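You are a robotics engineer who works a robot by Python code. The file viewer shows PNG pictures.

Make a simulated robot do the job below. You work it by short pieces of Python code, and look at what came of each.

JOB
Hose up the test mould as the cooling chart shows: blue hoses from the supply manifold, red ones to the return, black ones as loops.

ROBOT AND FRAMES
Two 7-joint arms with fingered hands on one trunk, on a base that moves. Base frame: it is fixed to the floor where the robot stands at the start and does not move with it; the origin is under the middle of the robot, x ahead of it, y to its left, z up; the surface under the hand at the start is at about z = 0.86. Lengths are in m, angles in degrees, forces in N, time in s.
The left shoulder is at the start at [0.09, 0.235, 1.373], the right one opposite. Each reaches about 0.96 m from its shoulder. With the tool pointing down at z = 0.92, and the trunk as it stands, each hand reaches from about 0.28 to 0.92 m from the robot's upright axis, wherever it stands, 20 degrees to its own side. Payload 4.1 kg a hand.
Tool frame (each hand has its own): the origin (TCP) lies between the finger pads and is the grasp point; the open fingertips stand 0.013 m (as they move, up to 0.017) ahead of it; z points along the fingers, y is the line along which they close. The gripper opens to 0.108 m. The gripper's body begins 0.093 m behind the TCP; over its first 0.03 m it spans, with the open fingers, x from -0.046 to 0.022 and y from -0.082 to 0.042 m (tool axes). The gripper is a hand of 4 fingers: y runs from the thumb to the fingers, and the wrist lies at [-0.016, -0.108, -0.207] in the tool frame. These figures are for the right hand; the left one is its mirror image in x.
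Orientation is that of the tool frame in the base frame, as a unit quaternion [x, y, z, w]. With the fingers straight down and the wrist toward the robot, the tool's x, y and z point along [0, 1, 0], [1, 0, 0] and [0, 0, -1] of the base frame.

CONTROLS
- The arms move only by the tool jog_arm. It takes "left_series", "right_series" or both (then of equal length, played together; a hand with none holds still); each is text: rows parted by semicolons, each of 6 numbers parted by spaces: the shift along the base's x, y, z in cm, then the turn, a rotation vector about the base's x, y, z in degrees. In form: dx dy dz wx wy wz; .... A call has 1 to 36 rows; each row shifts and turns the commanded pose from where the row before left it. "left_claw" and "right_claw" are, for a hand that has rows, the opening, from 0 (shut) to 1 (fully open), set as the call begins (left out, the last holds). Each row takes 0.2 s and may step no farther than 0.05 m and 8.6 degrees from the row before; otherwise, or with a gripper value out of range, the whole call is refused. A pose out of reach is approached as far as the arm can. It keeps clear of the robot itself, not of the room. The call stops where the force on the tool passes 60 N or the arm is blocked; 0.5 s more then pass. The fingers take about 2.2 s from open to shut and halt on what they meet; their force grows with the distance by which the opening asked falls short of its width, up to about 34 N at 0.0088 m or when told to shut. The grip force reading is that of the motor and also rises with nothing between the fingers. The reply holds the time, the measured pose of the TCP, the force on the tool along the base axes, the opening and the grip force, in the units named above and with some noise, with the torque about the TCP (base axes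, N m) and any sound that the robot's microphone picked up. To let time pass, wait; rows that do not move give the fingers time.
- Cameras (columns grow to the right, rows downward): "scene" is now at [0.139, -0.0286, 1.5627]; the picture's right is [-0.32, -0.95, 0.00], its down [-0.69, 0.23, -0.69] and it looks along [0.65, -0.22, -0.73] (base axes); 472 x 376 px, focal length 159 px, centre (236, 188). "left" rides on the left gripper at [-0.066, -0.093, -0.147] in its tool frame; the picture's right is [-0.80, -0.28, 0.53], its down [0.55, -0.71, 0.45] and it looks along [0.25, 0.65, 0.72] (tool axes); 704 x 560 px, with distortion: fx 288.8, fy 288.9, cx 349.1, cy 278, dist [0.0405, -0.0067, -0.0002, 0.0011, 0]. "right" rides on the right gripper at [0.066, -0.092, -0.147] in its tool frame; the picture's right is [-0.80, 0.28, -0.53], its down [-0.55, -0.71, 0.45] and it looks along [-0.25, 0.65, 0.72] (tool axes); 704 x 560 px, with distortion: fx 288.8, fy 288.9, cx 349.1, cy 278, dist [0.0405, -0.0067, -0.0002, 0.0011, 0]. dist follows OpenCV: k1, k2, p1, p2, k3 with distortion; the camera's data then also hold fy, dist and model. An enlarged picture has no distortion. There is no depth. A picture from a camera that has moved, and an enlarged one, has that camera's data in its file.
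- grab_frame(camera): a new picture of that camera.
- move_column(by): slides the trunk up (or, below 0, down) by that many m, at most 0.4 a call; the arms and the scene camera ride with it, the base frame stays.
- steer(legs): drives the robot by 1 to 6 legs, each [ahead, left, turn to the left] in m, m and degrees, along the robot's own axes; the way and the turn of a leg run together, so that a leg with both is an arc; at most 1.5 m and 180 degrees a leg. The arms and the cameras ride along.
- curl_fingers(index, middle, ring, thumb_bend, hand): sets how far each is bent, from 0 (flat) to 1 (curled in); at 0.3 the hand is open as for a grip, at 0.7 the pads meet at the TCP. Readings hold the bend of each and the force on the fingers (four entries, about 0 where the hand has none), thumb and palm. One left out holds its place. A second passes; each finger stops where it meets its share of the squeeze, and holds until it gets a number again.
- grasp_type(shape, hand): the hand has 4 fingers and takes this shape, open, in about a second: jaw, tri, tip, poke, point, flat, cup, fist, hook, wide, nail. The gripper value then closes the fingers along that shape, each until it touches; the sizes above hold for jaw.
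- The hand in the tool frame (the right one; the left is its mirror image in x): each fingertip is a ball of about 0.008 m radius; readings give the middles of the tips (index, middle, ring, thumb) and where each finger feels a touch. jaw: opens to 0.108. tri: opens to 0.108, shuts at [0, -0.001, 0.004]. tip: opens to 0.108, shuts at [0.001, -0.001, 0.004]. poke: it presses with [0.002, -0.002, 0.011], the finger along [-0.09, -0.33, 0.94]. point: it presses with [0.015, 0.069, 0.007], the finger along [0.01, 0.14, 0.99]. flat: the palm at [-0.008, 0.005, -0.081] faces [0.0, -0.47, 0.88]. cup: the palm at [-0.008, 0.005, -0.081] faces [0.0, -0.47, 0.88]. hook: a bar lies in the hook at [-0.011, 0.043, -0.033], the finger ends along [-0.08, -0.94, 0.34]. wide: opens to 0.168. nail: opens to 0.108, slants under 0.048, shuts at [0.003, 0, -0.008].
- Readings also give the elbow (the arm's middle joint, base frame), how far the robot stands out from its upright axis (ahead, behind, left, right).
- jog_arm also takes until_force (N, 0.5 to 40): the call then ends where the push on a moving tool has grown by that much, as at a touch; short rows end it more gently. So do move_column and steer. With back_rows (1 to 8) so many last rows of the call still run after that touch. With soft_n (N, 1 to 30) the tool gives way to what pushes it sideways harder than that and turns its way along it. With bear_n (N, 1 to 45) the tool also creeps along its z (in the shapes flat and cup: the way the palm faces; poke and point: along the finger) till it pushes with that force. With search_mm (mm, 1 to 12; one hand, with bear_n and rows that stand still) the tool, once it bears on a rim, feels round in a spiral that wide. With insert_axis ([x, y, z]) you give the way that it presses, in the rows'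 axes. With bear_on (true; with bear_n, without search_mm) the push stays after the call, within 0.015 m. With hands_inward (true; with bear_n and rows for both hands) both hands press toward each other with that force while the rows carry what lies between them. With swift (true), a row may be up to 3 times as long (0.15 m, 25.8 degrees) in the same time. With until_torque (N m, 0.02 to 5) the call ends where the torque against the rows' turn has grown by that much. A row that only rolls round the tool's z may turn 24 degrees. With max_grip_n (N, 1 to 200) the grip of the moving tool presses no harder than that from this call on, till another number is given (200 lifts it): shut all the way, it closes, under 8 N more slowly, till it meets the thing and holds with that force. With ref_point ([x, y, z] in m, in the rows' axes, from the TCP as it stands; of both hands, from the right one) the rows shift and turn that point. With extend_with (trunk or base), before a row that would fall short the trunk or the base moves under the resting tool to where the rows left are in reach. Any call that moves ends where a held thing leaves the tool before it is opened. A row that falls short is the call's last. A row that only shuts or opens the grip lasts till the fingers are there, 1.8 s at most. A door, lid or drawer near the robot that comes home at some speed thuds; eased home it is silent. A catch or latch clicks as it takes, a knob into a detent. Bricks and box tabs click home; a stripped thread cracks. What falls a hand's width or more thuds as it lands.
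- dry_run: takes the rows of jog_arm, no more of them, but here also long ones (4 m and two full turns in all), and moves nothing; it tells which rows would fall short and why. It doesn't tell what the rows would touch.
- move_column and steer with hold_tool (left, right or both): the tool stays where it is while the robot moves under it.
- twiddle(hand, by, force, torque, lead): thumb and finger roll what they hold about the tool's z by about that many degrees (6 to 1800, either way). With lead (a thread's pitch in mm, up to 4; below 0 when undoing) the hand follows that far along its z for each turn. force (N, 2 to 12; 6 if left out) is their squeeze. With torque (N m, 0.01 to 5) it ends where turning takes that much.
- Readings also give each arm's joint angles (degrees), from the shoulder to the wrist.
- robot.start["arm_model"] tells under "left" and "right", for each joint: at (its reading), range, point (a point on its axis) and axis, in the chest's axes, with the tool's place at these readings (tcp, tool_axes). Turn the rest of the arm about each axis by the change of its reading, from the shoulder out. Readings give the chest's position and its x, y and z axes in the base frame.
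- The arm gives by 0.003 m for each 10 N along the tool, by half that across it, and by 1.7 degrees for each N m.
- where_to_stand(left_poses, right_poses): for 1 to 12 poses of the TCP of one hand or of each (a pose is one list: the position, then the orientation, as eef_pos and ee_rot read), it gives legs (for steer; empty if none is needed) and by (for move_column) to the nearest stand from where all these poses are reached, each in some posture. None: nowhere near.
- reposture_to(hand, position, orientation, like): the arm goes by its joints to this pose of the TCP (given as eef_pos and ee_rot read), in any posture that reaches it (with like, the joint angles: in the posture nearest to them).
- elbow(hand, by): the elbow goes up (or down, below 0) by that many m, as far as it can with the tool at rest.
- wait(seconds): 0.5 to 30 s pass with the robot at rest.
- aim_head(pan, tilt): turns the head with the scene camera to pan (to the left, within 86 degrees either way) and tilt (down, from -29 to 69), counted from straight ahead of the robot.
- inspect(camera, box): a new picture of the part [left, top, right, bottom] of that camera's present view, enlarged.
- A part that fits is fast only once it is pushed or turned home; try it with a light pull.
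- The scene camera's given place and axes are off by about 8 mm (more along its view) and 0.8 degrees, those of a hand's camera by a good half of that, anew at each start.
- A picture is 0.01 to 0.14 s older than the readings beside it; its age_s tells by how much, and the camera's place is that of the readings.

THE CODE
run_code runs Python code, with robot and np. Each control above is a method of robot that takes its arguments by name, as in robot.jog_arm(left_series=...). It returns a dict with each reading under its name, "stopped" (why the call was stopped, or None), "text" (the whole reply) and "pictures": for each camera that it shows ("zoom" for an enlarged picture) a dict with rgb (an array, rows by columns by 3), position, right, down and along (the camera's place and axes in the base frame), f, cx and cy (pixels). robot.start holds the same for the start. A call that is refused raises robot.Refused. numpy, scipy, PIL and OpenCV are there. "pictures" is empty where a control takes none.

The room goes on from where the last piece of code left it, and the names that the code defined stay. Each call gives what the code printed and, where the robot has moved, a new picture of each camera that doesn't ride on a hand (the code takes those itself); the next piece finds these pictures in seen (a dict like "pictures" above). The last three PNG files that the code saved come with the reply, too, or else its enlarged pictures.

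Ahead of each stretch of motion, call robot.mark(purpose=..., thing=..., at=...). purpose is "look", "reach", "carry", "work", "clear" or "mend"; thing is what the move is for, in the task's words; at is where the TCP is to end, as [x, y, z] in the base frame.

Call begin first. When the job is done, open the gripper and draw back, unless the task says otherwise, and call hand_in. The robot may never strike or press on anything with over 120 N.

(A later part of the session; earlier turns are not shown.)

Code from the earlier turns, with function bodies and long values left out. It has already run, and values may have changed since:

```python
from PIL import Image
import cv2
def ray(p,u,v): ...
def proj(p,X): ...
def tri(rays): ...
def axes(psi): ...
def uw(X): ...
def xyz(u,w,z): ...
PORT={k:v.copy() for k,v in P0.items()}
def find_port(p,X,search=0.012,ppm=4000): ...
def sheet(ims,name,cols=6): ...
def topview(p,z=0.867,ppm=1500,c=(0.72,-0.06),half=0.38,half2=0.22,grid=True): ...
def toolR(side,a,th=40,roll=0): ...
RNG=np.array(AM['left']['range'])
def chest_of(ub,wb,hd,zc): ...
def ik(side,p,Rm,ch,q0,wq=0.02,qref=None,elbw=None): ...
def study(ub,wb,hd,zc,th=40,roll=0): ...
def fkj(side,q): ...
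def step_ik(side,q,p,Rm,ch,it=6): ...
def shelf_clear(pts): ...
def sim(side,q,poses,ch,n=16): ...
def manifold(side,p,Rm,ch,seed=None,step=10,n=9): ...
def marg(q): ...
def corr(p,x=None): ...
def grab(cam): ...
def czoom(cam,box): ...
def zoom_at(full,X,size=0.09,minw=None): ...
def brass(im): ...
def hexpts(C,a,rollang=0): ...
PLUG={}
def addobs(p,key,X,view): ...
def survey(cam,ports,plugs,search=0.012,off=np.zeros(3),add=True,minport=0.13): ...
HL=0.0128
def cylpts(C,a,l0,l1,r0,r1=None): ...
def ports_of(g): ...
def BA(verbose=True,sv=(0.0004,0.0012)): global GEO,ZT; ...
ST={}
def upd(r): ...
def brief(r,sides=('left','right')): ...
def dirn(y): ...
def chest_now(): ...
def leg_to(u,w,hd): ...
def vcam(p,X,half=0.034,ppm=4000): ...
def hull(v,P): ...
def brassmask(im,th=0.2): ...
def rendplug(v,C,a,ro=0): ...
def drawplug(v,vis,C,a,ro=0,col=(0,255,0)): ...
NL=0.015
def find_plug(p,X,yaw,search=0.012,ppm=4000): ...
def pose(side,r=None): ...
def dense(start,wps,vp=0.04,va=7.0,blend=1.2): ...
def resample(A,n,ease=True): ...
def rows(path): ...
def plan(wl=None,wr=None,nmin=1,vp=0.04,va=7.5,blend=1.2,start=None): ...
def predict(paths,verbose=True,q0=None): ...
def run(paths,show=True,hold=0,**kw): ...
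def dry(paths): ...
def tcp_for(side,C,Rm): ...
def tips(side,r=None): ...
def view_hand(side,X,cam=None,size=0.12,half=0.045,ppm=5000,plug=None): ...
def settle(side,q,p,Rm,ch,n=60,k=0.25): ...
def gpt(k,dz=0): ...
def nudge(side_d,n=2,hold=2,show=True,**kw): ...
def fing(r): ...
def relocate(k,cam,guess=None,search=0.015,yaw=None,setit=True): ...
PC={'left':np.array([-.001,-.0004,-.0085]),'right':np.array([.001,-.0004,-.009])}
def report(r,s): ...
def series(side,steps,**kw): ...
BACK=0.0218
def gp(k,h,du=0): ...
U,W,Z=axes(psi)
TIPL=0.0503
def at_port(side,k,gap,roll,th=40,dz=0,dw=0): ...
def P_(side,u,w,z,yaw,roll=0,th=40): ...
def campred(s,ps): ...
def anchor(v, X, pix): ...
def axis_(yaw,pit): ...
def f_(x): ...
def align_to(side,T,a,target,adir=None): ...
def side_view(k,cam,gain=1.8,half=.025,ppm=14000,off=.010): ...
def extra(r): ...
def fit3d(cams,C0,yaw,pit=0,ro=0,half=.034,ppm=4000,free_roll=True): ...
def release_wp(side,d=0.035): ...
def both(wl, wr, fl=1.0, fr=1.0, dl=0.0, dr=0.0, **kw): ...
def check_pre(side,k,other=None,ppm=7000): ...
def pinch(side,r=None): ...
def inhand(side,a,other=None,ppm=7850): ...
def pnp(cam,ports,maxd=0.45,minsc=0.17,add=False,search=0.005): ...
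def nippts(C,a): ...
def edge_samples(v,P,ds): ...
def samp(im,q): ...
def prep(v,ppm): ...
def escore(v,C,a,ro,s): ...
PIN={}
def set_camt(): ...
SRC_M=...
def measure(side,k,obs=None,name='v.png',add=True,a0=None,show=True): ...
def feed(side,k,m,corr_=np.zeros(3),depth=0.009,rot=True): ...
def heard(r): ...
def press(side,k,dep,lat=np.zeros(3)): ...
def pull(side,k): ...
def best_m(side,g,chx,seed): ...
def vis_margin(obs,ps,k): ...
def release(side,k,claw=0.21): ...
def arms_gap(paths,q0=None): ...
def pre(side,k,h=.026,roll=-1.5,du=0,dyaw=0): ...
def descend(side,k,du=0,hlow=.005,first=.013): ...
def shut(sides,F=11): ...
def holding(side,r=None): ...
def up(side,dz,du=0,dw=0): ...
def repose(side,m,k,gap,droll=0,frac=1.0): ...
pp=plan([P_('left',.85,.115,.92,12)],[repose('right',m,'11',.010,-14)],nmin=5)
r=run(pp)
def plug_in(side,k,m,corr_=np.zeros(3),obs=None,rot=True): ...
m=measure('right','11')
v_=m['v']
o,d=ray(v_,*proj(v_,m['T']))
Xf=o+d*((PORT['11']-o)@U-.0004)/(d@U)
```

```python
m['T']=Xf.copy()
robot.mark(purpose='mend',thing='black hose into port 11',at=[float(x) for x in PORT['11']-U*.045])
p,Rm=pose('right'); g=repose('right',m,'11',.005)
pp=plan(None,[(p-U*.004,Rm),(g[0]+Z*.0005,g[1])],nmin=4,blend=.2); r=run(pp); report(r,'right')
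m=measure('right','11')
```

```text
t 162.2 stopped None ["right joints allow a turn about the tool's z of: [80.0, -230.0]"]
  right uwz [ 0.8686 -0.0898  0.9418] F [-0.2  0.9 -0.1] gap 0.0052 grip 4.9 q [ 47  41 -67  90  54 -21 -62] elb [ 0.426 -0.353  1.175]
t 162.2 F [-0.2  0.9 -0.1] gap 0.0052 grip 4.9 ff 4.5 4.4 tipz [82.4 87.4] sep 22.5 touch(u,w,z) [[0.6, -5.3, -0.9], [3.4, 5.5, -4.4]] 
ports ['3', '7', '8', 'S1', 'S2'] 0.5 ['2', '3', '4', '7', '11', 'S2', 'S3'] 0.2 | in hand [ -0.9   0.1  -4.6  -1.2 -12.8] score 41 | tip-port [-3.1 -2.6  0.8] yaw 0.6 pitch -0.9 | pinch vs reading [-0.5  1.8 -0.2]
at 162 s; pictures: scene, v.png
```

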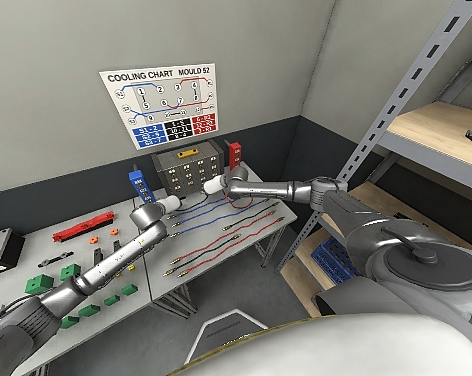

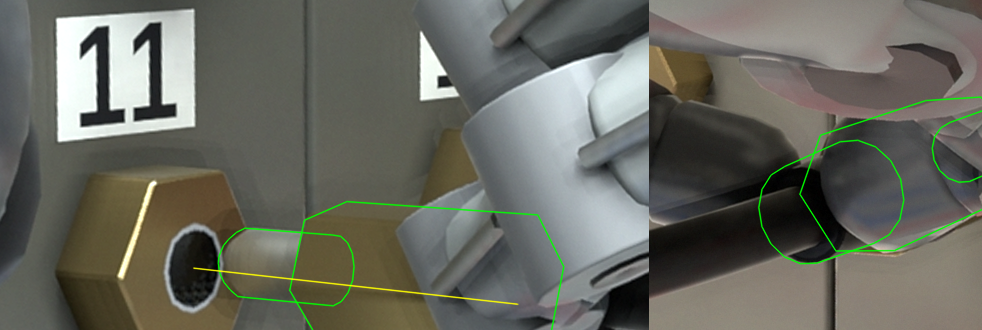

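```python
fo=grab('right'); z2=corr(zoom_at(fo,m['Pn'],size=.05),None); z2['position']=m['own']['position']
for k_ in ('right','down','along'): z2[k_]=m['own'][k_]
vo=vcam(z2,m['Pn'],.017,22000); g=np.log(vo['rgb'].astype(float)+6); g=(g-g.min())/(g.max()-g.min()); vis=(g*255).astype(np.uint8)
Cfix=m['C']+xyz(-.002,.0012,.0002)
for C_,col in ((m['C'],(0,255,0)),(Cfix,(255,255,0))):
    cv2.polylines(vis,[(proj(vo,cylpts(C_,m['a'],-HL-.012,-HL-.012,.0056)[:16])*16).astype(np.int32)],True,col,1,cv2.LINE_AA,4)
Image.fromarray(vis).save('v.png'); print(uw(vo['along']))
```

```text
[ 0.8137  0.5281 -0.2431]
at 162 s; pictures: v.png
```

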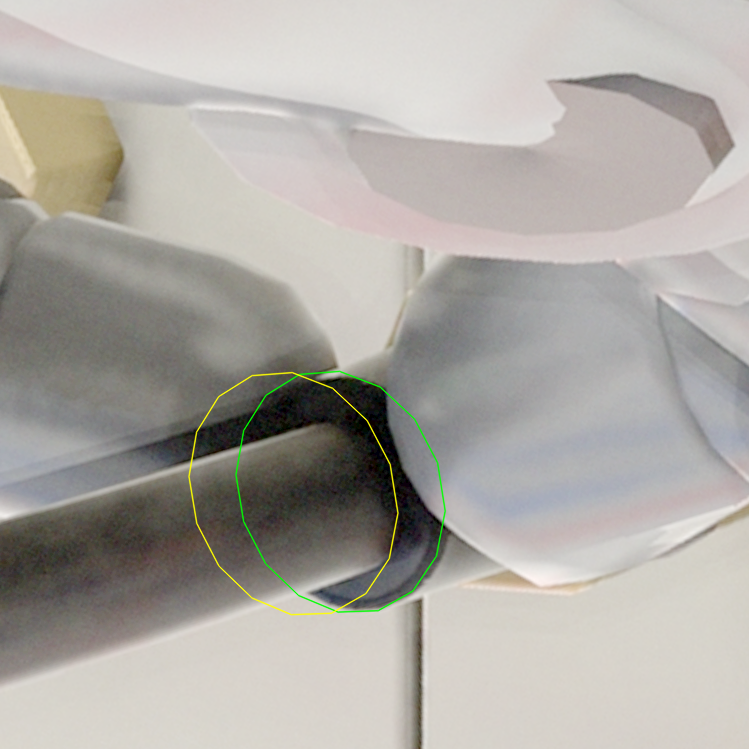

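```python
ok=plug_in('right','11',m,corr_=xyz(-.001,.0012,-.0004),rot=False)
```

```text
t 164.3 F [-0.7 -0.   0.2] gap 0.0 grip 7.1 ff 0.1 0.0 tipz [84.2 86.1] sep 13.6 touch(u,w,z) [None, None] stopped in row 9 (right hand): the held thing left the tool; the commanded pose is now the measured one
depth mm 3.8 ['stopped in row 9 (right hand): the held thing left the tool; the commanded pose is now the measured one']
at 165 s; pictures: scene, v.png
```

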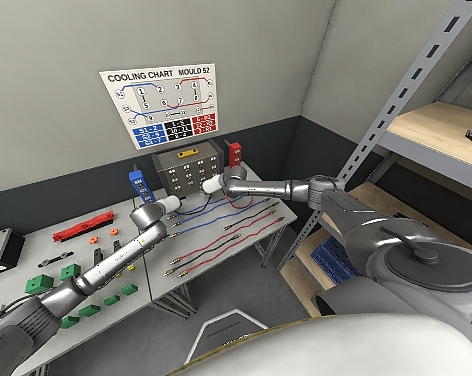

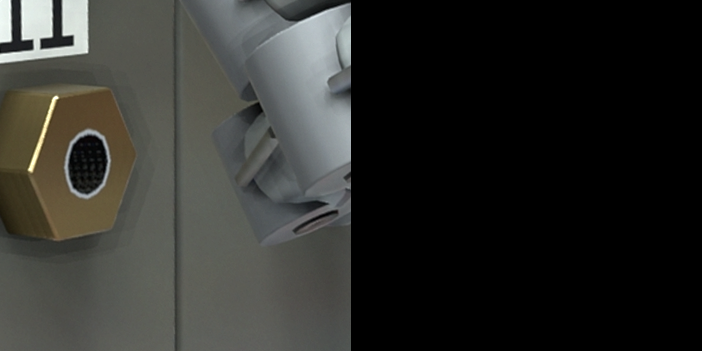

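```python
import inspect as _insp
from PIL import Image
ps={}
for c in ['scene','left','right']:
    r=robot.grab_frame(camera=c)
    ps[c]=r['pictures'][c]
    Image.fromarray(ps[c]['rgb']).save(f'{c}.png')
print(r['text'][:3000])
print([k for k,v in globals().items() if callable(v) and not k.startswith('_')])
```

```text
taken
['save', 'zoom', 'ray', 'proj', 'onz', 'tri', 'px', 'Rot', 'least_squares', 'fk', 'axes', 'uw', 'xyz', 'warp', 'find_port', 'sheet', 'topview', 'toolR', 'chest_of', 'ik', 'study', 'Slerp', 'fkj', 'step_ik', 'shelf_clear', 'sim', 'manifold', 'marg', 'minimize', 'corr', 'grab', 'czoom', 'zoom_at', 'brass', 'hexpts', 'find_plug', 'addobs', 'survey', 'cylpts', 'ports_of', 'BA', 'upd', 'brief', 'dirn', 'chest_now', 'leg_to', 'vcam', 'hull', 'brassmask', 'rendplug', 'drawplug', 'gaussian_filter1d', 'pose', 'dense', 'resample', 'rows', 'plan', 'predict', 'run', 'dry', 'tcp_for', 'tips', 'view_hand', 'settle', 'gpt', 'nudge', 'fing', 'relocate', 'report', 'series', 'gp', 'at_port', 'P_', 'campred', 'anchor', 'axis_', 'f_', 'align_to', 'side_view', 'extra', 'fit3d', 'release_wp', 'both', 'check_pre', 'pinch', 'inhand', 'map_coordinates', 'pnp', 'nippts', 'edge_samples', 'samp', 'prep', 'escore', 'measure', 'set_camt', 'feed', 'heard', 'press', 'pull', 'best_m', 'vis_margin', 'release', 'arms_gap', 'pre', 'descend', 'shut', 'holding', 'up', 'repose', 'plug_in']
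at 165 s; pictures: scene.png, left.png, right.png
```

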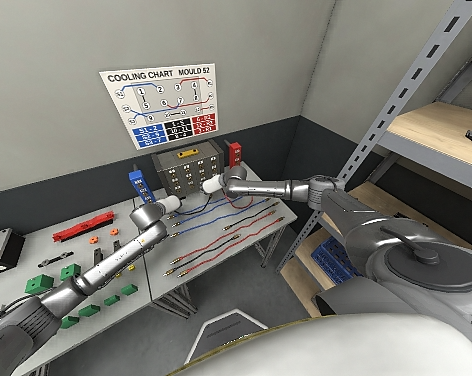

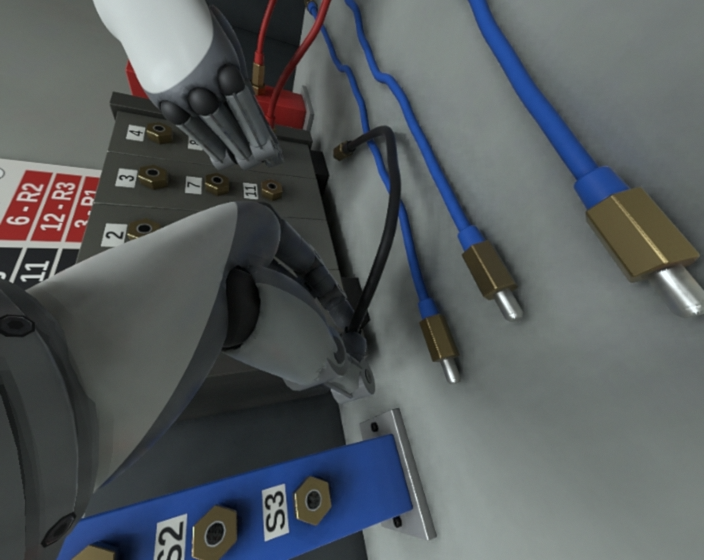

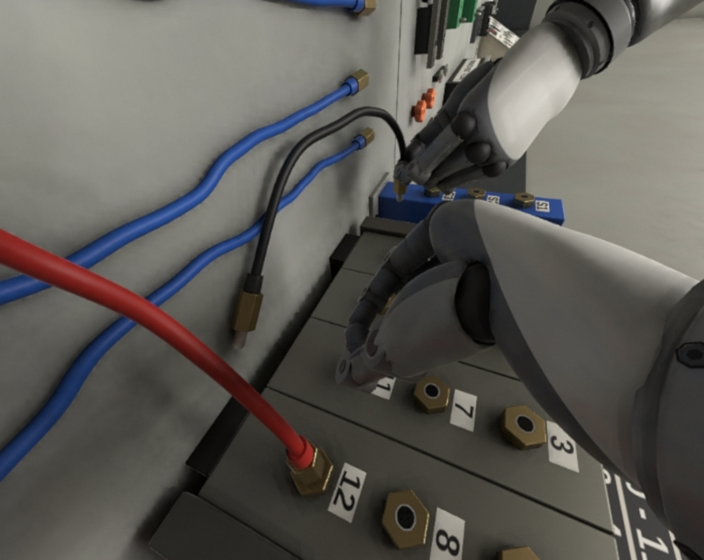

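```python
fl=grab('left'); fr=grab('right')
X,e=tri([ray(fl,341,152),ray(fr,248,312)]); print(uw(X),e)
C,yaw,pit,ims=fit3d(['left','right'],X,0,-15)
print(uw(C),yaw,pit)
sheet(ims,'v.png',2)
```

```text
[ 0.8677 -0.0983  0.8698] [0.0006785166036872418, 0.0006785166036871808]
fit [ 0.866  -0.0979  0.8684] yaw -43.6 pitch -1.7 roll 59 cost 0.036
[ 0.866  -0.0979  0.8684] -43.57401624113117 -1.717962853200559
at 165 s; pictures: v.png
```

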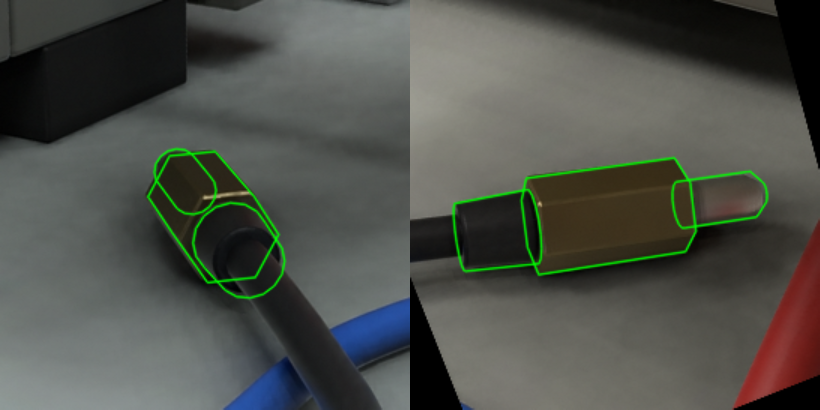

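```python
PLUG['H5R']=[np.array([C[0],C[1],0.8674]),yaw] if 'H5R' in PLUG else None
print(list(PLUG.keys()))
print(PIN,PC,HL,NL,TIPL,BACK)
print(np.round(ST['right_fingertips'],4),np.round(ST['left_fingertips'],4))
tv=topview(fr,z=.8635,ppm=4000,c=(0.83,-0.08),half=.12,half2=.09)
Image.fromarray(tv).save('top.png')
Pn=pinch('left')
z2=zoom_at(grab('left'),Pn,size=.08); v2=vcam(z2,Pn,.025,12000)
z3=zoom_at(grab('right'),Pn,size=.12); v3=vcam(z3,Pn+U*.015,.05,6000)
sheet([np.clip(v2['rgb']*2.,0,255).astype(np.uint8),np.clip(v3['rgb']*1.5,0,255).astype(np.uint8)],'v.png',2)
```

```text
['H1L', 'H1R', 'H2L', 'H2R', 'H3L', 'H3R', 'H4L', 'H4R', 'H5L', 'H5R', 'H6L', 'H6R', 'H7L', 'H7R', 'H8L', 'H8R', 'H9L', 'H9R']
{'left': array([-0.0005,  0.0317,  0.1804]), 'right': array([0.0071, 0.033 , 0.1808])} {'left': array([-0.001 , -0.0004, -0.0085]), 'right': array([ 0.001 , -0.0004, -0.009 ])} 0.0128 0.015 0.0503 0.0218
[[ 0.0029  0.0068 -0.0084]
 [-0.009  -0.0045 -0.0522]
 [-0.0266 -0.0076 -0.0614]
 [ 0.003  -0.0068 -0.0092]] [[-0.0027  0.0105 -0.0074]
 [ 0.0084 -0.003  -0.0623]
 [ 0.0265 -0.0048 -0.0698]
 [-0.0022 -0.0109 -0.0094]]
at 165 s; pictures: top.png, v.png
```

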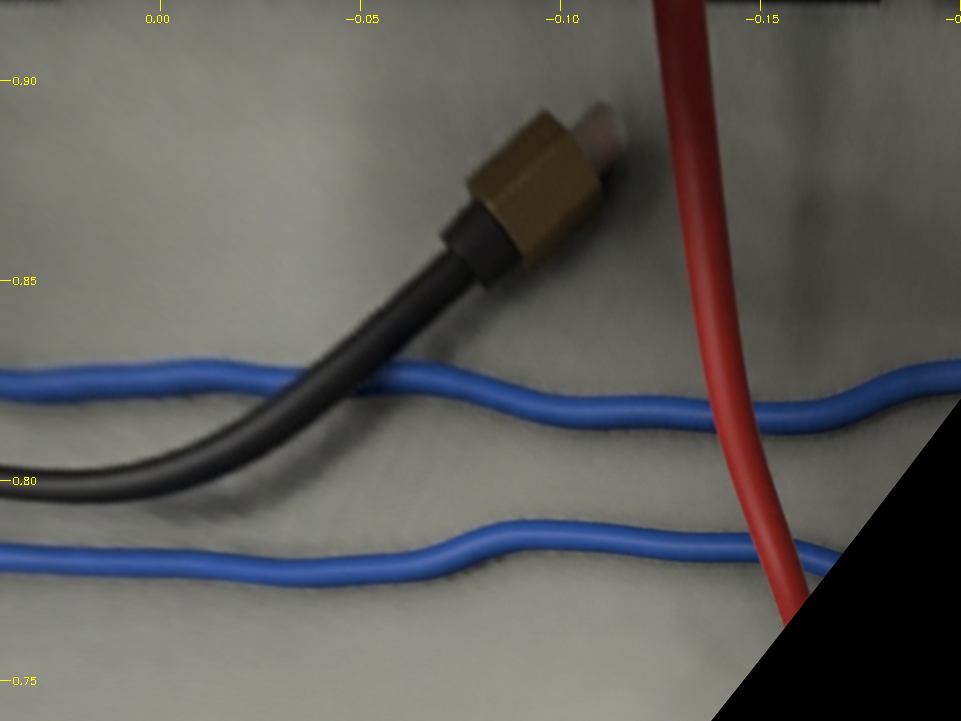

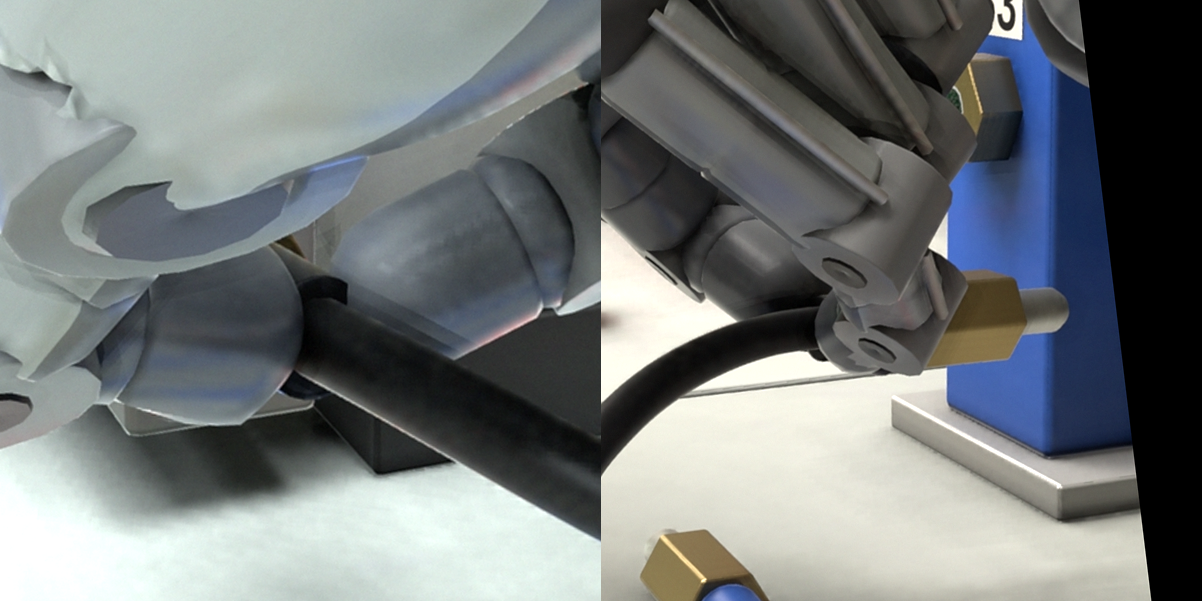

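```python
print(PLUG['H5R'][0],uw(PLUG['H5R'][0]),PLUG['H5R'][1])
print(ST['right_joint angles'],ST['left_joint angles'])
g=pre('right','H5R',h=.024)
w1=P_('right',0.845,-0.083,0.925,-25,0)
pp=plan(wr=[w1,g]); predict(pp); arms_gap(pp); dry(pp)
for q,pts in manifold('right',*g,chest_now(),seed=np.array(ST['right_joint angles'])):
    print(np.round(q).astype(int),np.round(pts[3],3),'%.3f'%shelf_clear(pts),'%.0f'%marg(q))
g2=at_port('right','11',.01,6)
for q,pts in manifold('right',*g2,chest_now(),seed=np.array(ST['right_joint angles'])):
    print('p11',np.round(q).astype(int),np.round(pts[3],3),'%.3f'%shelf_clear(pts),'%.0f'%marg(q))
print(RNG)
```

```text
[ 0.8415 -0.227   0.8674] [ 0.866  -0.0979  0.8674] -43.57401624113117
[47.8, 40.5, -67.8, 88.8, 55.4, -20.6, -63.0] [31.6, 32.8, -56.5, 96.4, 7.5, -44.5, -5.9]
 pred right 9 rows q [ 27  13 -39  79  -2 -44 -16] elb [ 0.37 -0.2   1.04] err 0.000 margin 36 shelf 0.010 elbz 1.04
 arms gap (0.065, (9, 9, 8))
['every row is in reach']
[  60   34 -101   79   -7  -39   56] [ 0.492 -0.301  1.211] 0.054 46
[ 56  34 -95  79  -6 -39  49] [ 0.48  -0.303  1.192] 0.052 52
[ 52  33 -89  79  -6 -39  42] [ 0.467 -0.303  1.173] 0.052 56
[ 49  32 -83  79  -5 -40  36] [ 0.454 -0.3    1.153] 0.055 55
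[ 45  31 -77  80  -4 -40  29] [ 0.441 -0.294  1.134] 0.061 54
[ 42  29 -71  80  -3 -41  22] [ 0.428 -0.286  1.116] 0.069 52
[ 38  27 -65  80  -3 -41  15] [ 0.416 -0.274  1.098] 0.081 50
[ 35  24 -59  80  -2 -42   8] [ 0.404 -0.261  1.081] 0.094 47
[ 32  21 -53  79  -2 -42   1] [ 0.393 -0.245  1.066] 0.110 44
[ 30  18 -47  79  -2 -43  -6] [ 0.383 -0.226  1.052] 0.129 41
[ 27  14 -42  79  -2 -44 -13] [ 0.374 -0.205  1.04 ] 0.150 37
[ 26  11 -36  79  -2 -44 -20] [ 0.367 -0.182  1.03 ] 0.173 34
[ 24   7 -31  79  -2 -45 -27] [ 0.361 -0.158  1.023] 0.197 30
[ 23   2 -25  79  -3 -45 -34] [ 0.357 -0.132  1.018] 0.223 25
[ 22  -2 -19  79  -3 -46 -41] [ 0.355 -0.106  1.016] 0.249 21
[ 21  -6 -14  78  -4 -46 -48] [ 0.354 -0.08   1.017] 0.261 17
[ 21 -11  -8  78  -5 -46 -55] [ 0.355 -0.054  1.021] 0.261 12
[ 22 -15  -2  78  -5 -47 -62] [ 0.358 -0.03   1.027] 0.261 8
[ 23 -19   4  78  -6 -47 -68] [ 0.363 -0.006  1.036] 0.261 4
p11 [ 68  43 -99  87  50  -8 -28] [ 0.492 -0.344  1.282] 0.012 48
p11 [ 66  43 -96  88  55 -11 -35] [ 0.487 -0.346  1.274] 0.009 51
p11 [ 63  43 -91  88  59 -15 -41] [ 0.481 -0.348  1.262] 0.007 56
p11 [ 60  43 -85  89  61 -18 -47] [ 0.473 -0.349  1.246] 0.006 55
p11 [ 57  42 -79  89  63 -23 -52] [ 0.465 -0.349  1.228] 0.006 55
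p11 [ 53  41 -72  89  63 -27 -57] [ 0.455 -0.346  1.208] 0.009 55
p11 [ 50  39 -66  89  63 -32 -61] [ 0.446 -0.34   1.187] 0.015 55
p11 [ 46  37 -59  89  62 -37 -65] [ 0.437 -0.332  1.166] 0.023 55
p11 [ 43  35 -53  88  61 -42 -68] [ 0.428 -0.32   1.145] 0.035 56
p11 [ 40  31 -46  88  59 -46 -72] [ 0.421 -0.305  1.124] 0.050 54
p11 [ 37  28 -40  88  57 -51 -76] [ 0.414 -0.288  1.105] 0.067 51
p11 [ 35  24 -34  87  54 -56 -79] [ 0.409 -0.267  1.088] 0.088 47
p11 [ 33  20 -28  87  52 -60 -83] [ 0.405 -0.244  1.073] 0.111 43
p11 [ 32  15 -22  86  48 -65 -87] [ 0.402 -0.219  1.061] 0.136 38
p11 [ 31  11 -16  86  45 -69 -91] [ 0.402 -0.192  1.053] 0.163 34
p11 [ 30   6 -11  85  41 -72 -95] [ 0.403 -0.165  1.047] 0.190 29
p11 [  30    1   -5   84   37  -76 -100] [ 0.405 -0.138  1.046] 0.217 24
p11 [  31   -3    1   84   33  -79 -104] [ 0.41  -0.111  1.047] 0.243 20
p11 [  32   -7    7   83   29  -81 -108] [ 0.415 -0.086  1.052] 0.260 16
[[ -66.  170.]
 [ -23.  147.]
 [-147.  147.]
 [   2.  144.]
 [-164.  164.]
 [-115.  115.]
 [-172.  172.]]
at 165 s; pictures: scene
```

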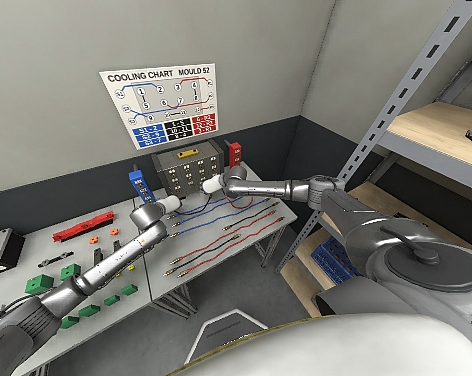

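```python
robot.mark(purpose='mend',thing='black hose plug that slipped out',at=[float(x) for x in pre('right','H5R',h=.009)[0]])
r=run(pp,right_claw=.215,max_grip_n=11,hold=1)
report(r,'right'); report(r,'left')
ims=check_pre('right','H5R',other='left'); sheet(ims,'v.png',2)
C,yaw,pit,ims=fit3d(['left','right'],PLUG['H5R'][0],-44,0); sheet(ims,'v2.png',2)
```

```text
t 167.7 stopped None ["right joints allow a turn about the tool's z of: [30.0, -140.0]"]
  right uwz [ 0.8557 -0.0887  0.8789] F [-0.4 -0.4 -0.3] gap 0.0211 grip 0.1 q [ 26  13 -40  80  -2 -44 -16] elb [ 0.369 -0.198  1.034]
t 167.7 F [-0.4 -0.4 -0.3] gap 0.0211 grip 0.1 ff 0.0 0.1 tipz [23.3 25. ] sep 39.0 touch(u,w,z) [None, None] 
t 167.7 F [-0.1  0.6 -1.4] gap 0.0044 grip 4.8 ff 4.8 4.9 tipz [57.8 59.6] sep 21.5 touch(u,w,z) [[-0.1, 6.0, -1.8], [4.2, -5.1, -2.4]] 
H5R right [ 0.8581 -0.0896  0.8674] -22.210154591485022 0.119
[ 1.1688 -2.2881 23.9451]
fit [ 0.8613 -0.0943  0.8677] yaw -41.0 pitch -3.2 roll -9 cost 1.560
at 168 s; pictures: scene, v.png, v2.png
```

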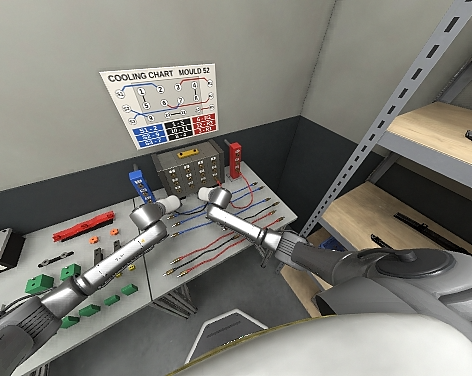

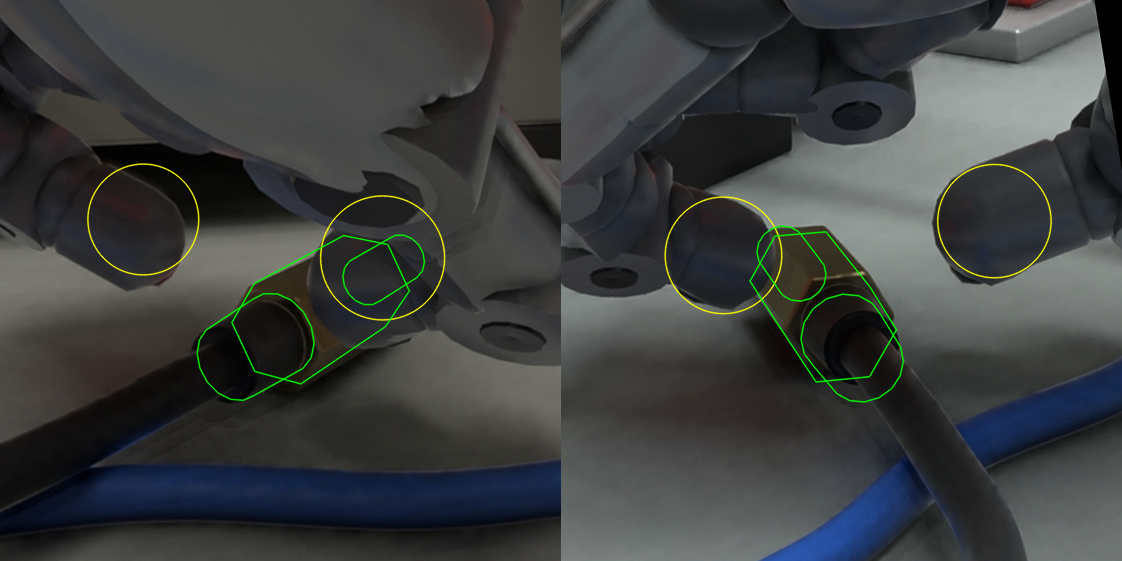

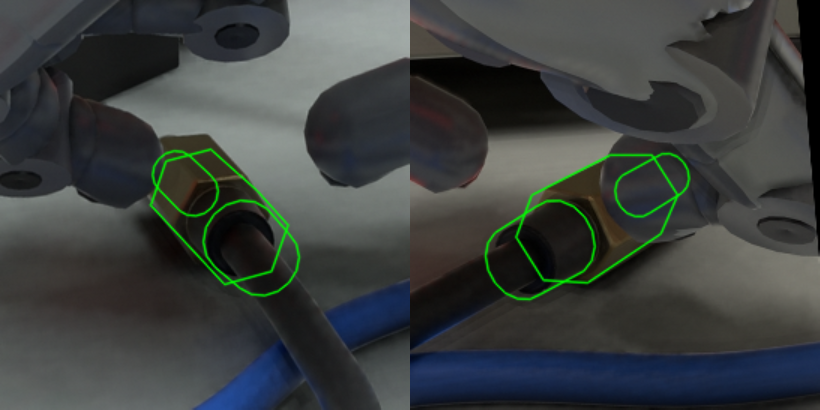

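```python
PLUG['H5R'][1]=-46.0
print(uw(pinch('right')-gp('H5R',0))*1000)
r=descend('right','H5R')
print(uw(tips('right')[[0,3]].mean(0)-gp('H5R',0))*1000)
ims=[view_hand('right',gp('H5R',.009),size=.13,half=.035,ppm=8000),view_hand('right',gp('H5R',.009),cam='left',size=.12,half=.035,ppm=8000)]
sheet([np.clip(i*1.5,0,255).astype(np.uint8) for i in ims],'v.png',2)
```

```text
[-0.3359 -2.3625 24.9134]
t 169.5 F [ 0.1 -0.4  0.2] gap 0.0219 grip 0.0 ff 0.1 0.4 tipz [8.2 9.9] sep 39.0 touch(u,w,z) [None, [3.9, 1.2, -10.7]] stopped in row 7 (right hand): the force on the tool changed by as much as was asked; the commanded pose now lies on the row's line, as far along as the tool got
[ 0.1765 -0.0777  8.8525]
at 169 s; pictures: scene, v.png
```

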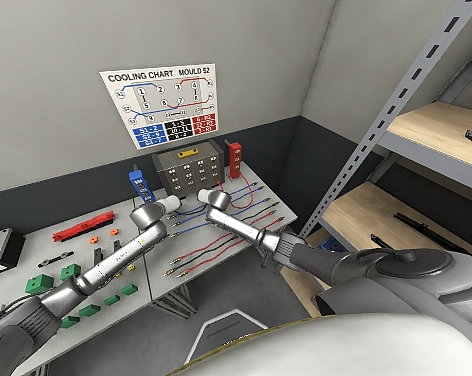

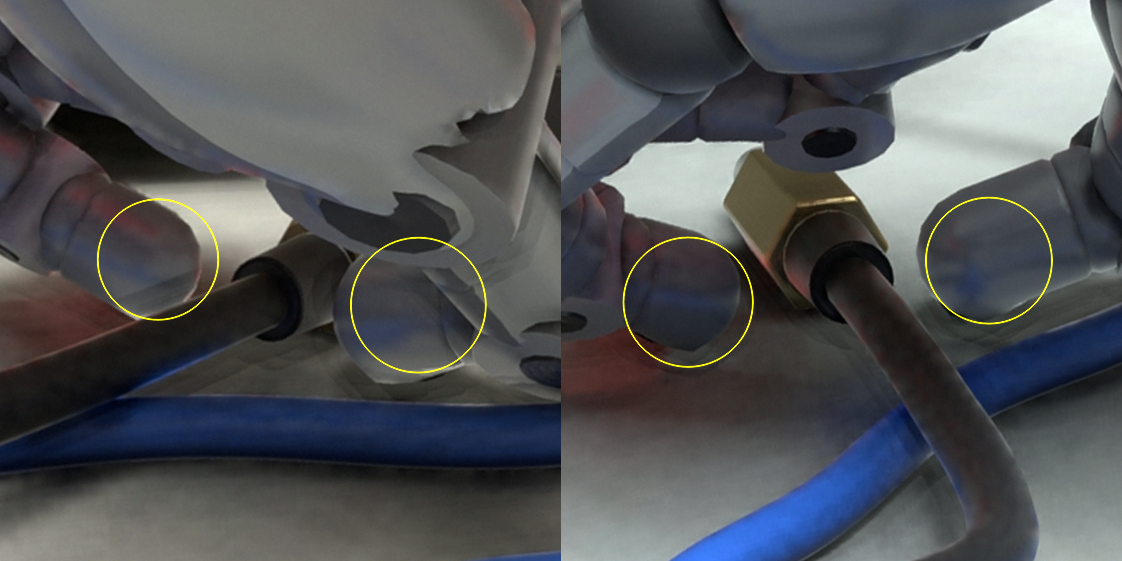

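```python
X0=gp('H5R',.009)
va=vcam(zoom_at(grab('right'),X0,size=.13),X0,.035,8000); vb=vcam(zoom_at(grab('left'),X0,size=.12),X0,.035,8000)
a=dirn(-46); y_=dirn(44)
Xr,e=tri([ray(va,269,298),ray(vb,852-561,283)]); mid=tips('right')[[0,3]].mean(0)
print('rim',uw(Xr),np.round(np.array(e)*1000,1),'rel mid: axial %.1f lat %.1f up %.1f'%((Xr-mid)@a*1000,(Xr-mid)@y_*1000,(Xr-mid)[2]*1000))
own=grab('right'); Mo=np.stack([own['right'],own['down'],own['along']],1); Pn=own['position']+Mo@PIN['right']
print('rel Pn: axial %.1f lat %.1f up %.1f'%((Xr-Pn)@a*1000,(Xr-Pn)@y_*1000,(Xr-Pn)[2]*1000))
ims=[]
for v in (va,vb):
    vis=np.clip(v['rgb']*1.6,0,255).astype(np.uint8); drawplug(v,vis,Xr+a*(HL+.012),a); 
    cv2.circle(vis,tuple(int(x) for x in proj(v,Pn)),3,(255,0,0),-1); ims.append(vis)
sheet(ims,'v.png',2)
```

```text
rim [ 0.8481 -0.0805  0.8689] [1. 1.] rel mid: axial -3.3 lat -0.9 up -0.1
rel Pn: axial -1.7 lat -2.8 up 0.2
at 169 s; pictures: v.png
```

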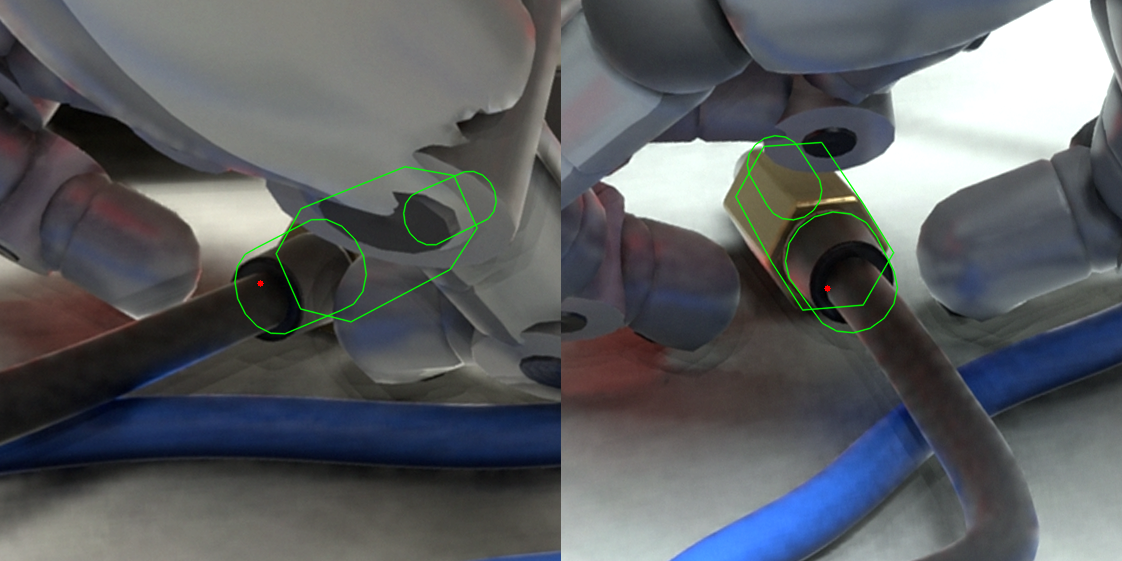

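```python
r=shut(['right'],F=11)
print(holding('right'))
ims=inhand('right',dirn(-44),other='left'); sheet([np.clip(i*1.5,0,255).astype(np.uint8) for i in ims],'v.png',2)
```

```text
t 170.6 F [0.4 0.4 2.3] gap 0.0055 grip 11.6 ff 7.7 6.1 tipz [ 8.3 10.1] sep 22.1 touch(u,w,z) [[-2.2, -2.7, -1.3], [5.4, 3.4, -2.2]] 
True
at 171 s; pictures: scene, v.png
```

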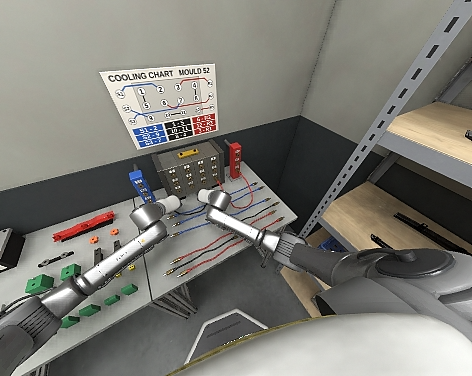

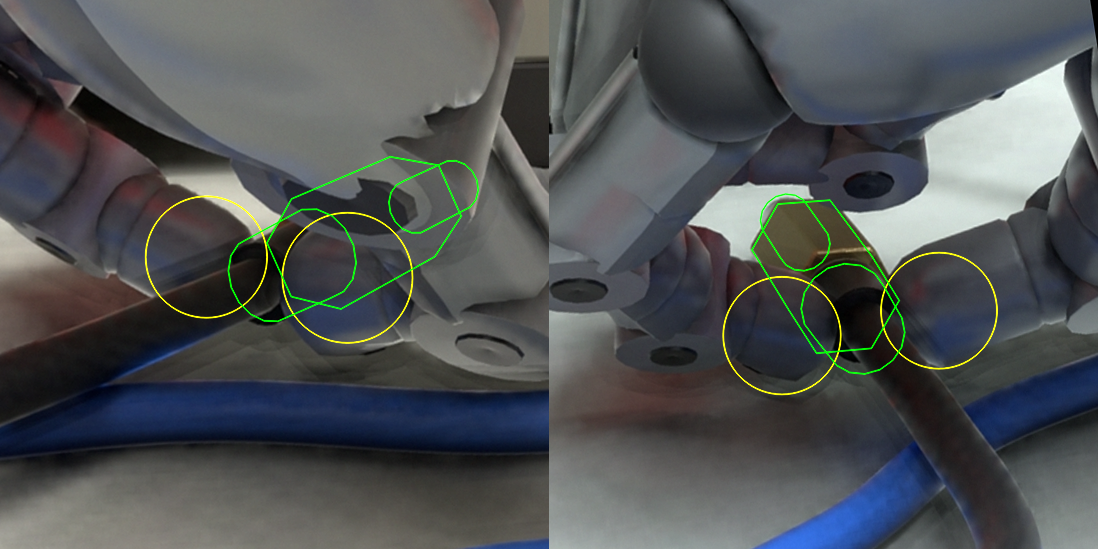

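```python
print(vis_margin('left',pose('left'),'11'))
g=at_port('right','11',.008,2)
pp=plan(wr=[up('right',.02),P_('right',.850,-.085,.92,-20,0),g],vp=.015,va=5); predict(pp); arms_gap(pp)
robot.mark(purpose='mend',thing='black hose plug back up to port 11',at=[float(x) for x in g[0]])
r=run(pp,hold=2); report(r,'right'); report(r,'left')
if holding('right'): m=measure('right','11')
```

```text
margin px 27 bearing 52 elev 8
 pred right 13 rows q [ 50  40 -65  87  71 -29 -66] elb [ 0.44 -0.34  1.19] err 0.000 margin 35 shelf 0.015 elbz 1.04
 arms gap (0.063, (1, 9, 8))
t 174.5 stopped None ["right joints allow a turn about the tool's z of: [80.0, -230.0]"]
  right uwz [ 0.8605 -0.0863  0.9332] F [ 0.3  0.8 -0.8] gap 0.0043 grip 4.8 q [ 48  40 -64  89  68 -29 -64] elb [ 0.442 -0.346  1.184]
t 174.5 F [-0.   0.3 -0.2] gap 0.0043 grip 4.8 ff 5.6 5.3 tipz [76.  78.2] sep 23.0 touch(u,w,z) [[0.6, -4.4, 0.6], [2.4, 6.3, -1.0]] 
t 174.5 F [ 0.1 -0.1 -0.2] gap 0.0044 grip 4.9 ff 4.9 4.9 tipz [57.9 59.7] sep 21.5 touch(u,w,z) [[-0.1, 5.0, -0.9], [3.5, -5.3, -3.5]] 
ports ['7', '8', 'S1', 'S2'] 0.7 ['2', '3', '4', '7', '11', 'S2', 'S3'] 0.4 | in hand [ 0.1  0.1 -2.2 -1.5 -1.9] score 41 | tip-port [-10.   -0.8  -5.7] yaw -1.7 pitch -1.5 | pinch vs reading [-0.4  1.6 -1.4]
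at 175 s; pictures: scene, v.png
```

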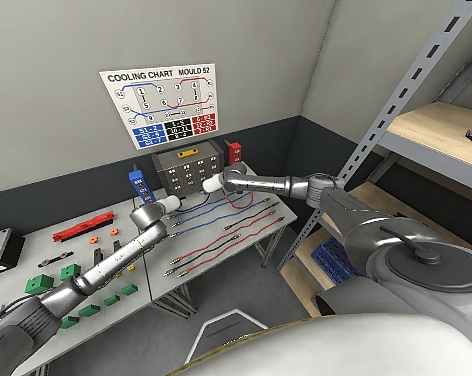

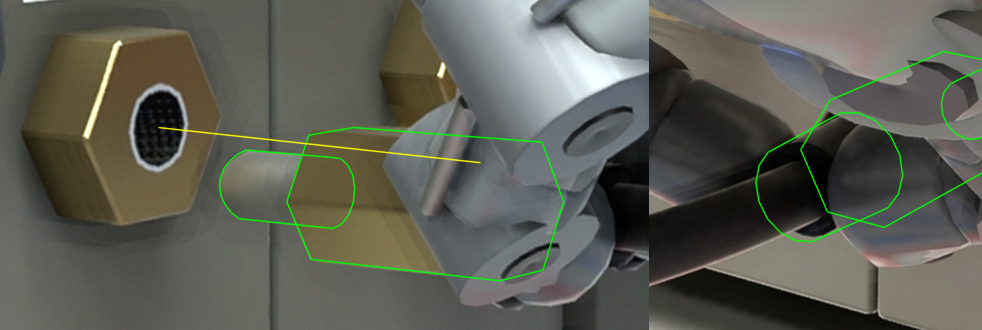

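```python
def circ(C,a,r,n=48):
    nn=Z-a*(a@Z); nn/=np.linalg.norm(nn); s=np.cross(nn,a); t=np.linspace(0,2*np.pi,n,endpoint=False)
    return C+r*(np.cos(t)[:,None]*s+np.sin(t)[:,None]*nn)
def rimview(m,side,C=None,a=None,gain=2.6):
    C=m['C'] if C is None else C; a=m['a'] if a is None else a
    z2=zoom_at(grab(side),m['Pn'],size=.05); z2=dict(z2)
    for k_ in ('position','right','down','along'): pass
    # same pose as the fitted own camera
    raw=z2; fo=grab(side)
    v=m['v2']; N=v['cx']; im=np.clip(v['rgb'].astype(np.float32)*gain,0,255).astype(np.uint8); im=cv2.resize(im,None,fx=2.5,fy=2.5,interpolation=cv2.INTER_CUBIC); im0=im.copy()
    for r_,d,col in ((.0053,HL+.012,(0,255,0)),(.0035,HL+.012,(255,255,0))):
        q=(proj(v,circ(C-a*d,a,r_))+.5)*2.5-.5; cv2.polylines(im,[(q*16).astype(np.int32)],True,col,1,cv2.LINE_AA,4)
    return np.hstack([im0[150:-150,100:-100],im[150:-150,100:-100]])
Image.fromarray(rimview(m,'right')).save('v.png')
```

```text
at 175 s; pictures: v.png
```

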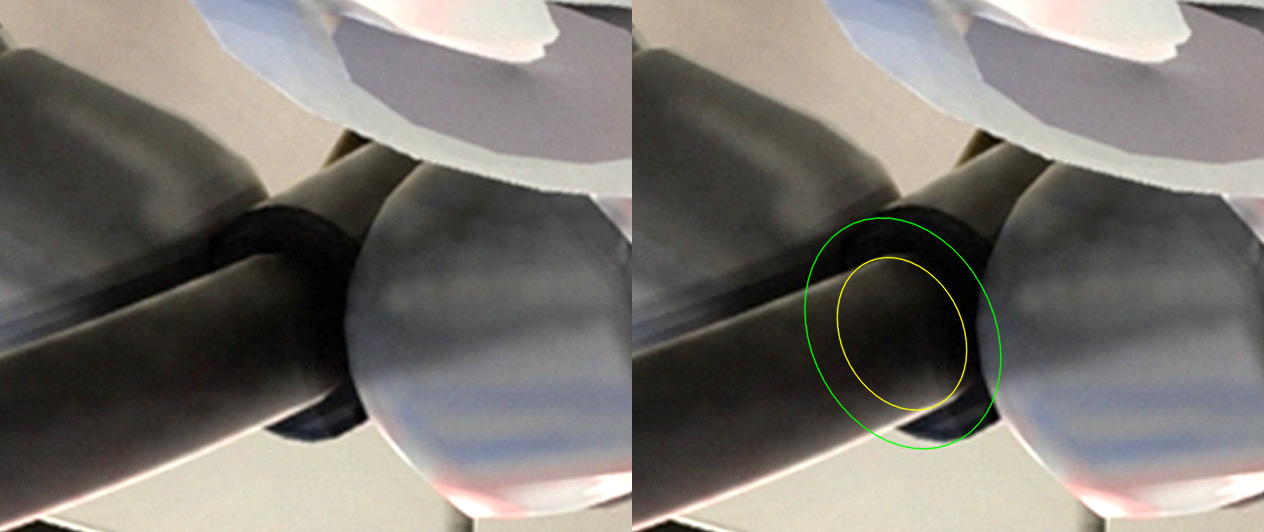

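```python
v=m['v']; im=np.clip(v['rgb'].astype(np.float32)*1.5,0,255).astype(np.uint8); im=cv2.resize(im,None,fx=2,fy=2,interpolation=cv2.INTER_CUBIC); im0=im.copy()
def pl(im,v,P,col,closed=True,s=2): 
    q=(proj(v,P)+.5)*s-.5; cv2.polylines(im,[(q*16).astype(np.int32)],closed,col,1,cv2.LINE_AA,4)
C,a=m['C'],m['a']
pl(im,v,circ(C-a*(HL+.012),a,.0053),(0,255,0)); pl(im,v,circ(C+a*HL,a,.004),(0,255,0))
H=hexpts(C,a,m['x'][5]*4); pl(im,v,H[6:],(255,0,0))
for i in range(6): pl(im,v,H[[i,i+6]],(255,0,0),False)
Image.fromarray(np.vstack([im0[500:1000],im[500:1000]])).save('v.png'); print(m['x'])
```

```text
[ 0.0611  0.1186 -2.1828 -1.5297 -1.9042 15.0564]
at 175 s; pictures: v.png
```

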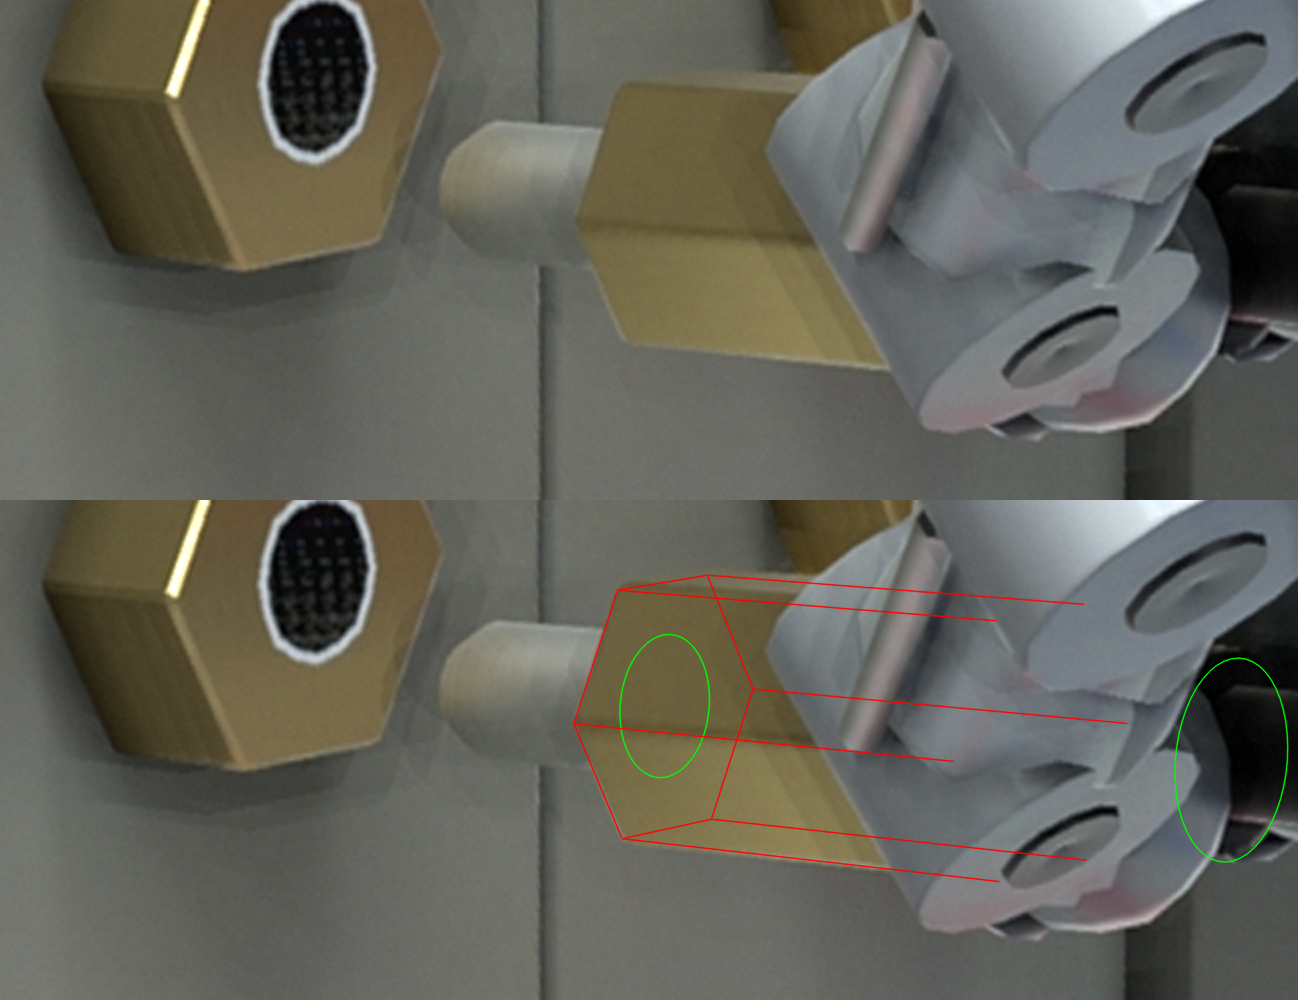

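```python
im=(255*np.clip(v['rgb'].astype(np.float32)/90,0,1)**.7).astype(np.uint8); im=cv2.resize(im,None,fx=3,fy=3,interpolation=cv2.INTER_CUBIC); im0=im.copy()
pl(im,v,circ(C-a*(HL+.012),a,.0053),(0,255,0),s=3);pl(im,v,circ(C-a*(HL+.012),a,.0035),(255,255,0),s=3)
Image.fromarray(np.hstack([im0[850:1450,1500:],im[850:1450,1500:]])).save('v.png')
```

```text
at 175 s; pictures: v.png
```

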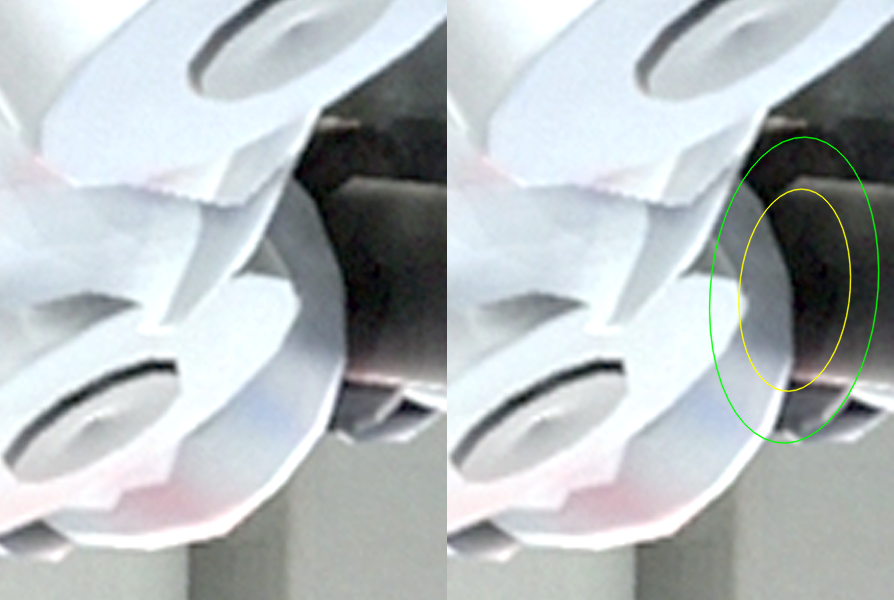

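```python
def shiftm(m,d):
    m=dict(m); d=U*d[0]/1000+W*d[1]/1000+Z*d[2]/1000; m['T']=m['T']+d; m['C']=m['C']+d; return m
m1=shiftm(m,(.55,-.85,.1))
g=repose('right',m1,'11',.003)
robot.mark(purpose='work',thing='black hose plug into port 11',at=[float(x) for x in g[0]+U*.018])
pp={'right':resample(dense(pose('right'),[g]),2,ease=False)}
r=run(pp,hold=1,show=False); report(r,'right')
m=measure('right','11',show=False)
def rims(m,name='v.png',d=(0,0,0)):
    m=shiftm(m,d); C,a=m['C'],m['a']; Xr=C-a*(HL+.012); out=[]
    for v in (m['v'],m['v2']):
        g_=v['rgb'].astype(np.float32); q=proj(v,Xr); x0,y0=int(q[0]),int(q[1]); h=85
        pad=np.pad(g_,((h,h),(h,h),(0,0))); cr=pad[y0:y0+2*h,x0:x0+2*h]
        im=(255*np.clip(cr/max(np.percentile(cr,70),30)*.7,0,1)**.7).astype(np.uint8); im=cv2.resize(im,None,fx=3,fy=3,interpolation=cv2.INTER_CUBIC)
        for r_,col in ((.0053,(0,255,0)),(.0035,(255,255,0))):
            for p_ in (proj(v,circ(Xr,a,r_,24))-[x0-h,y0-h]+.5)*3-.5: cv2.circle(im,(int(p_[0]*16),int(p_[1]*16)),20,col,-1,cv2.LINE_AA,4)
        out.append(im)
    sheet_=np.zeros((330+510,1020,3),np.uint8); sheet_[:330,:m['im'].shape[1]]=m['im'][:,:1020]; sheet_[330:]=np.hstack(out)
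    Image.fromarray(sheet_).save(name)
rims(m)
```

```text
t 175.2 F [-0.5 -0.1 -0.5] gap 0.0043 grip 4.6 ff 5.5 5.3 tipz [78.6 80.9] sep 23.0 touch(u,w,z) [[-0.2, -5.7, 0.8], [1.7, 7.1, -1.8]] 
ports ['7', '8', 'S1', 'S2'] 0.5 ['2', '3', '4', '7', '11', 'S2', 'S3'] 0.4 | in hand [-0.   0.1 -2.3 -0.5 -1.6] score 46 | tip-port [-3.8  0.7 -0.4] yaw 1.1 pitch 0.2 | pinch vs reading [-0.2  0.9 -0.1]
at 175 s; pictures: scene, v.png
```

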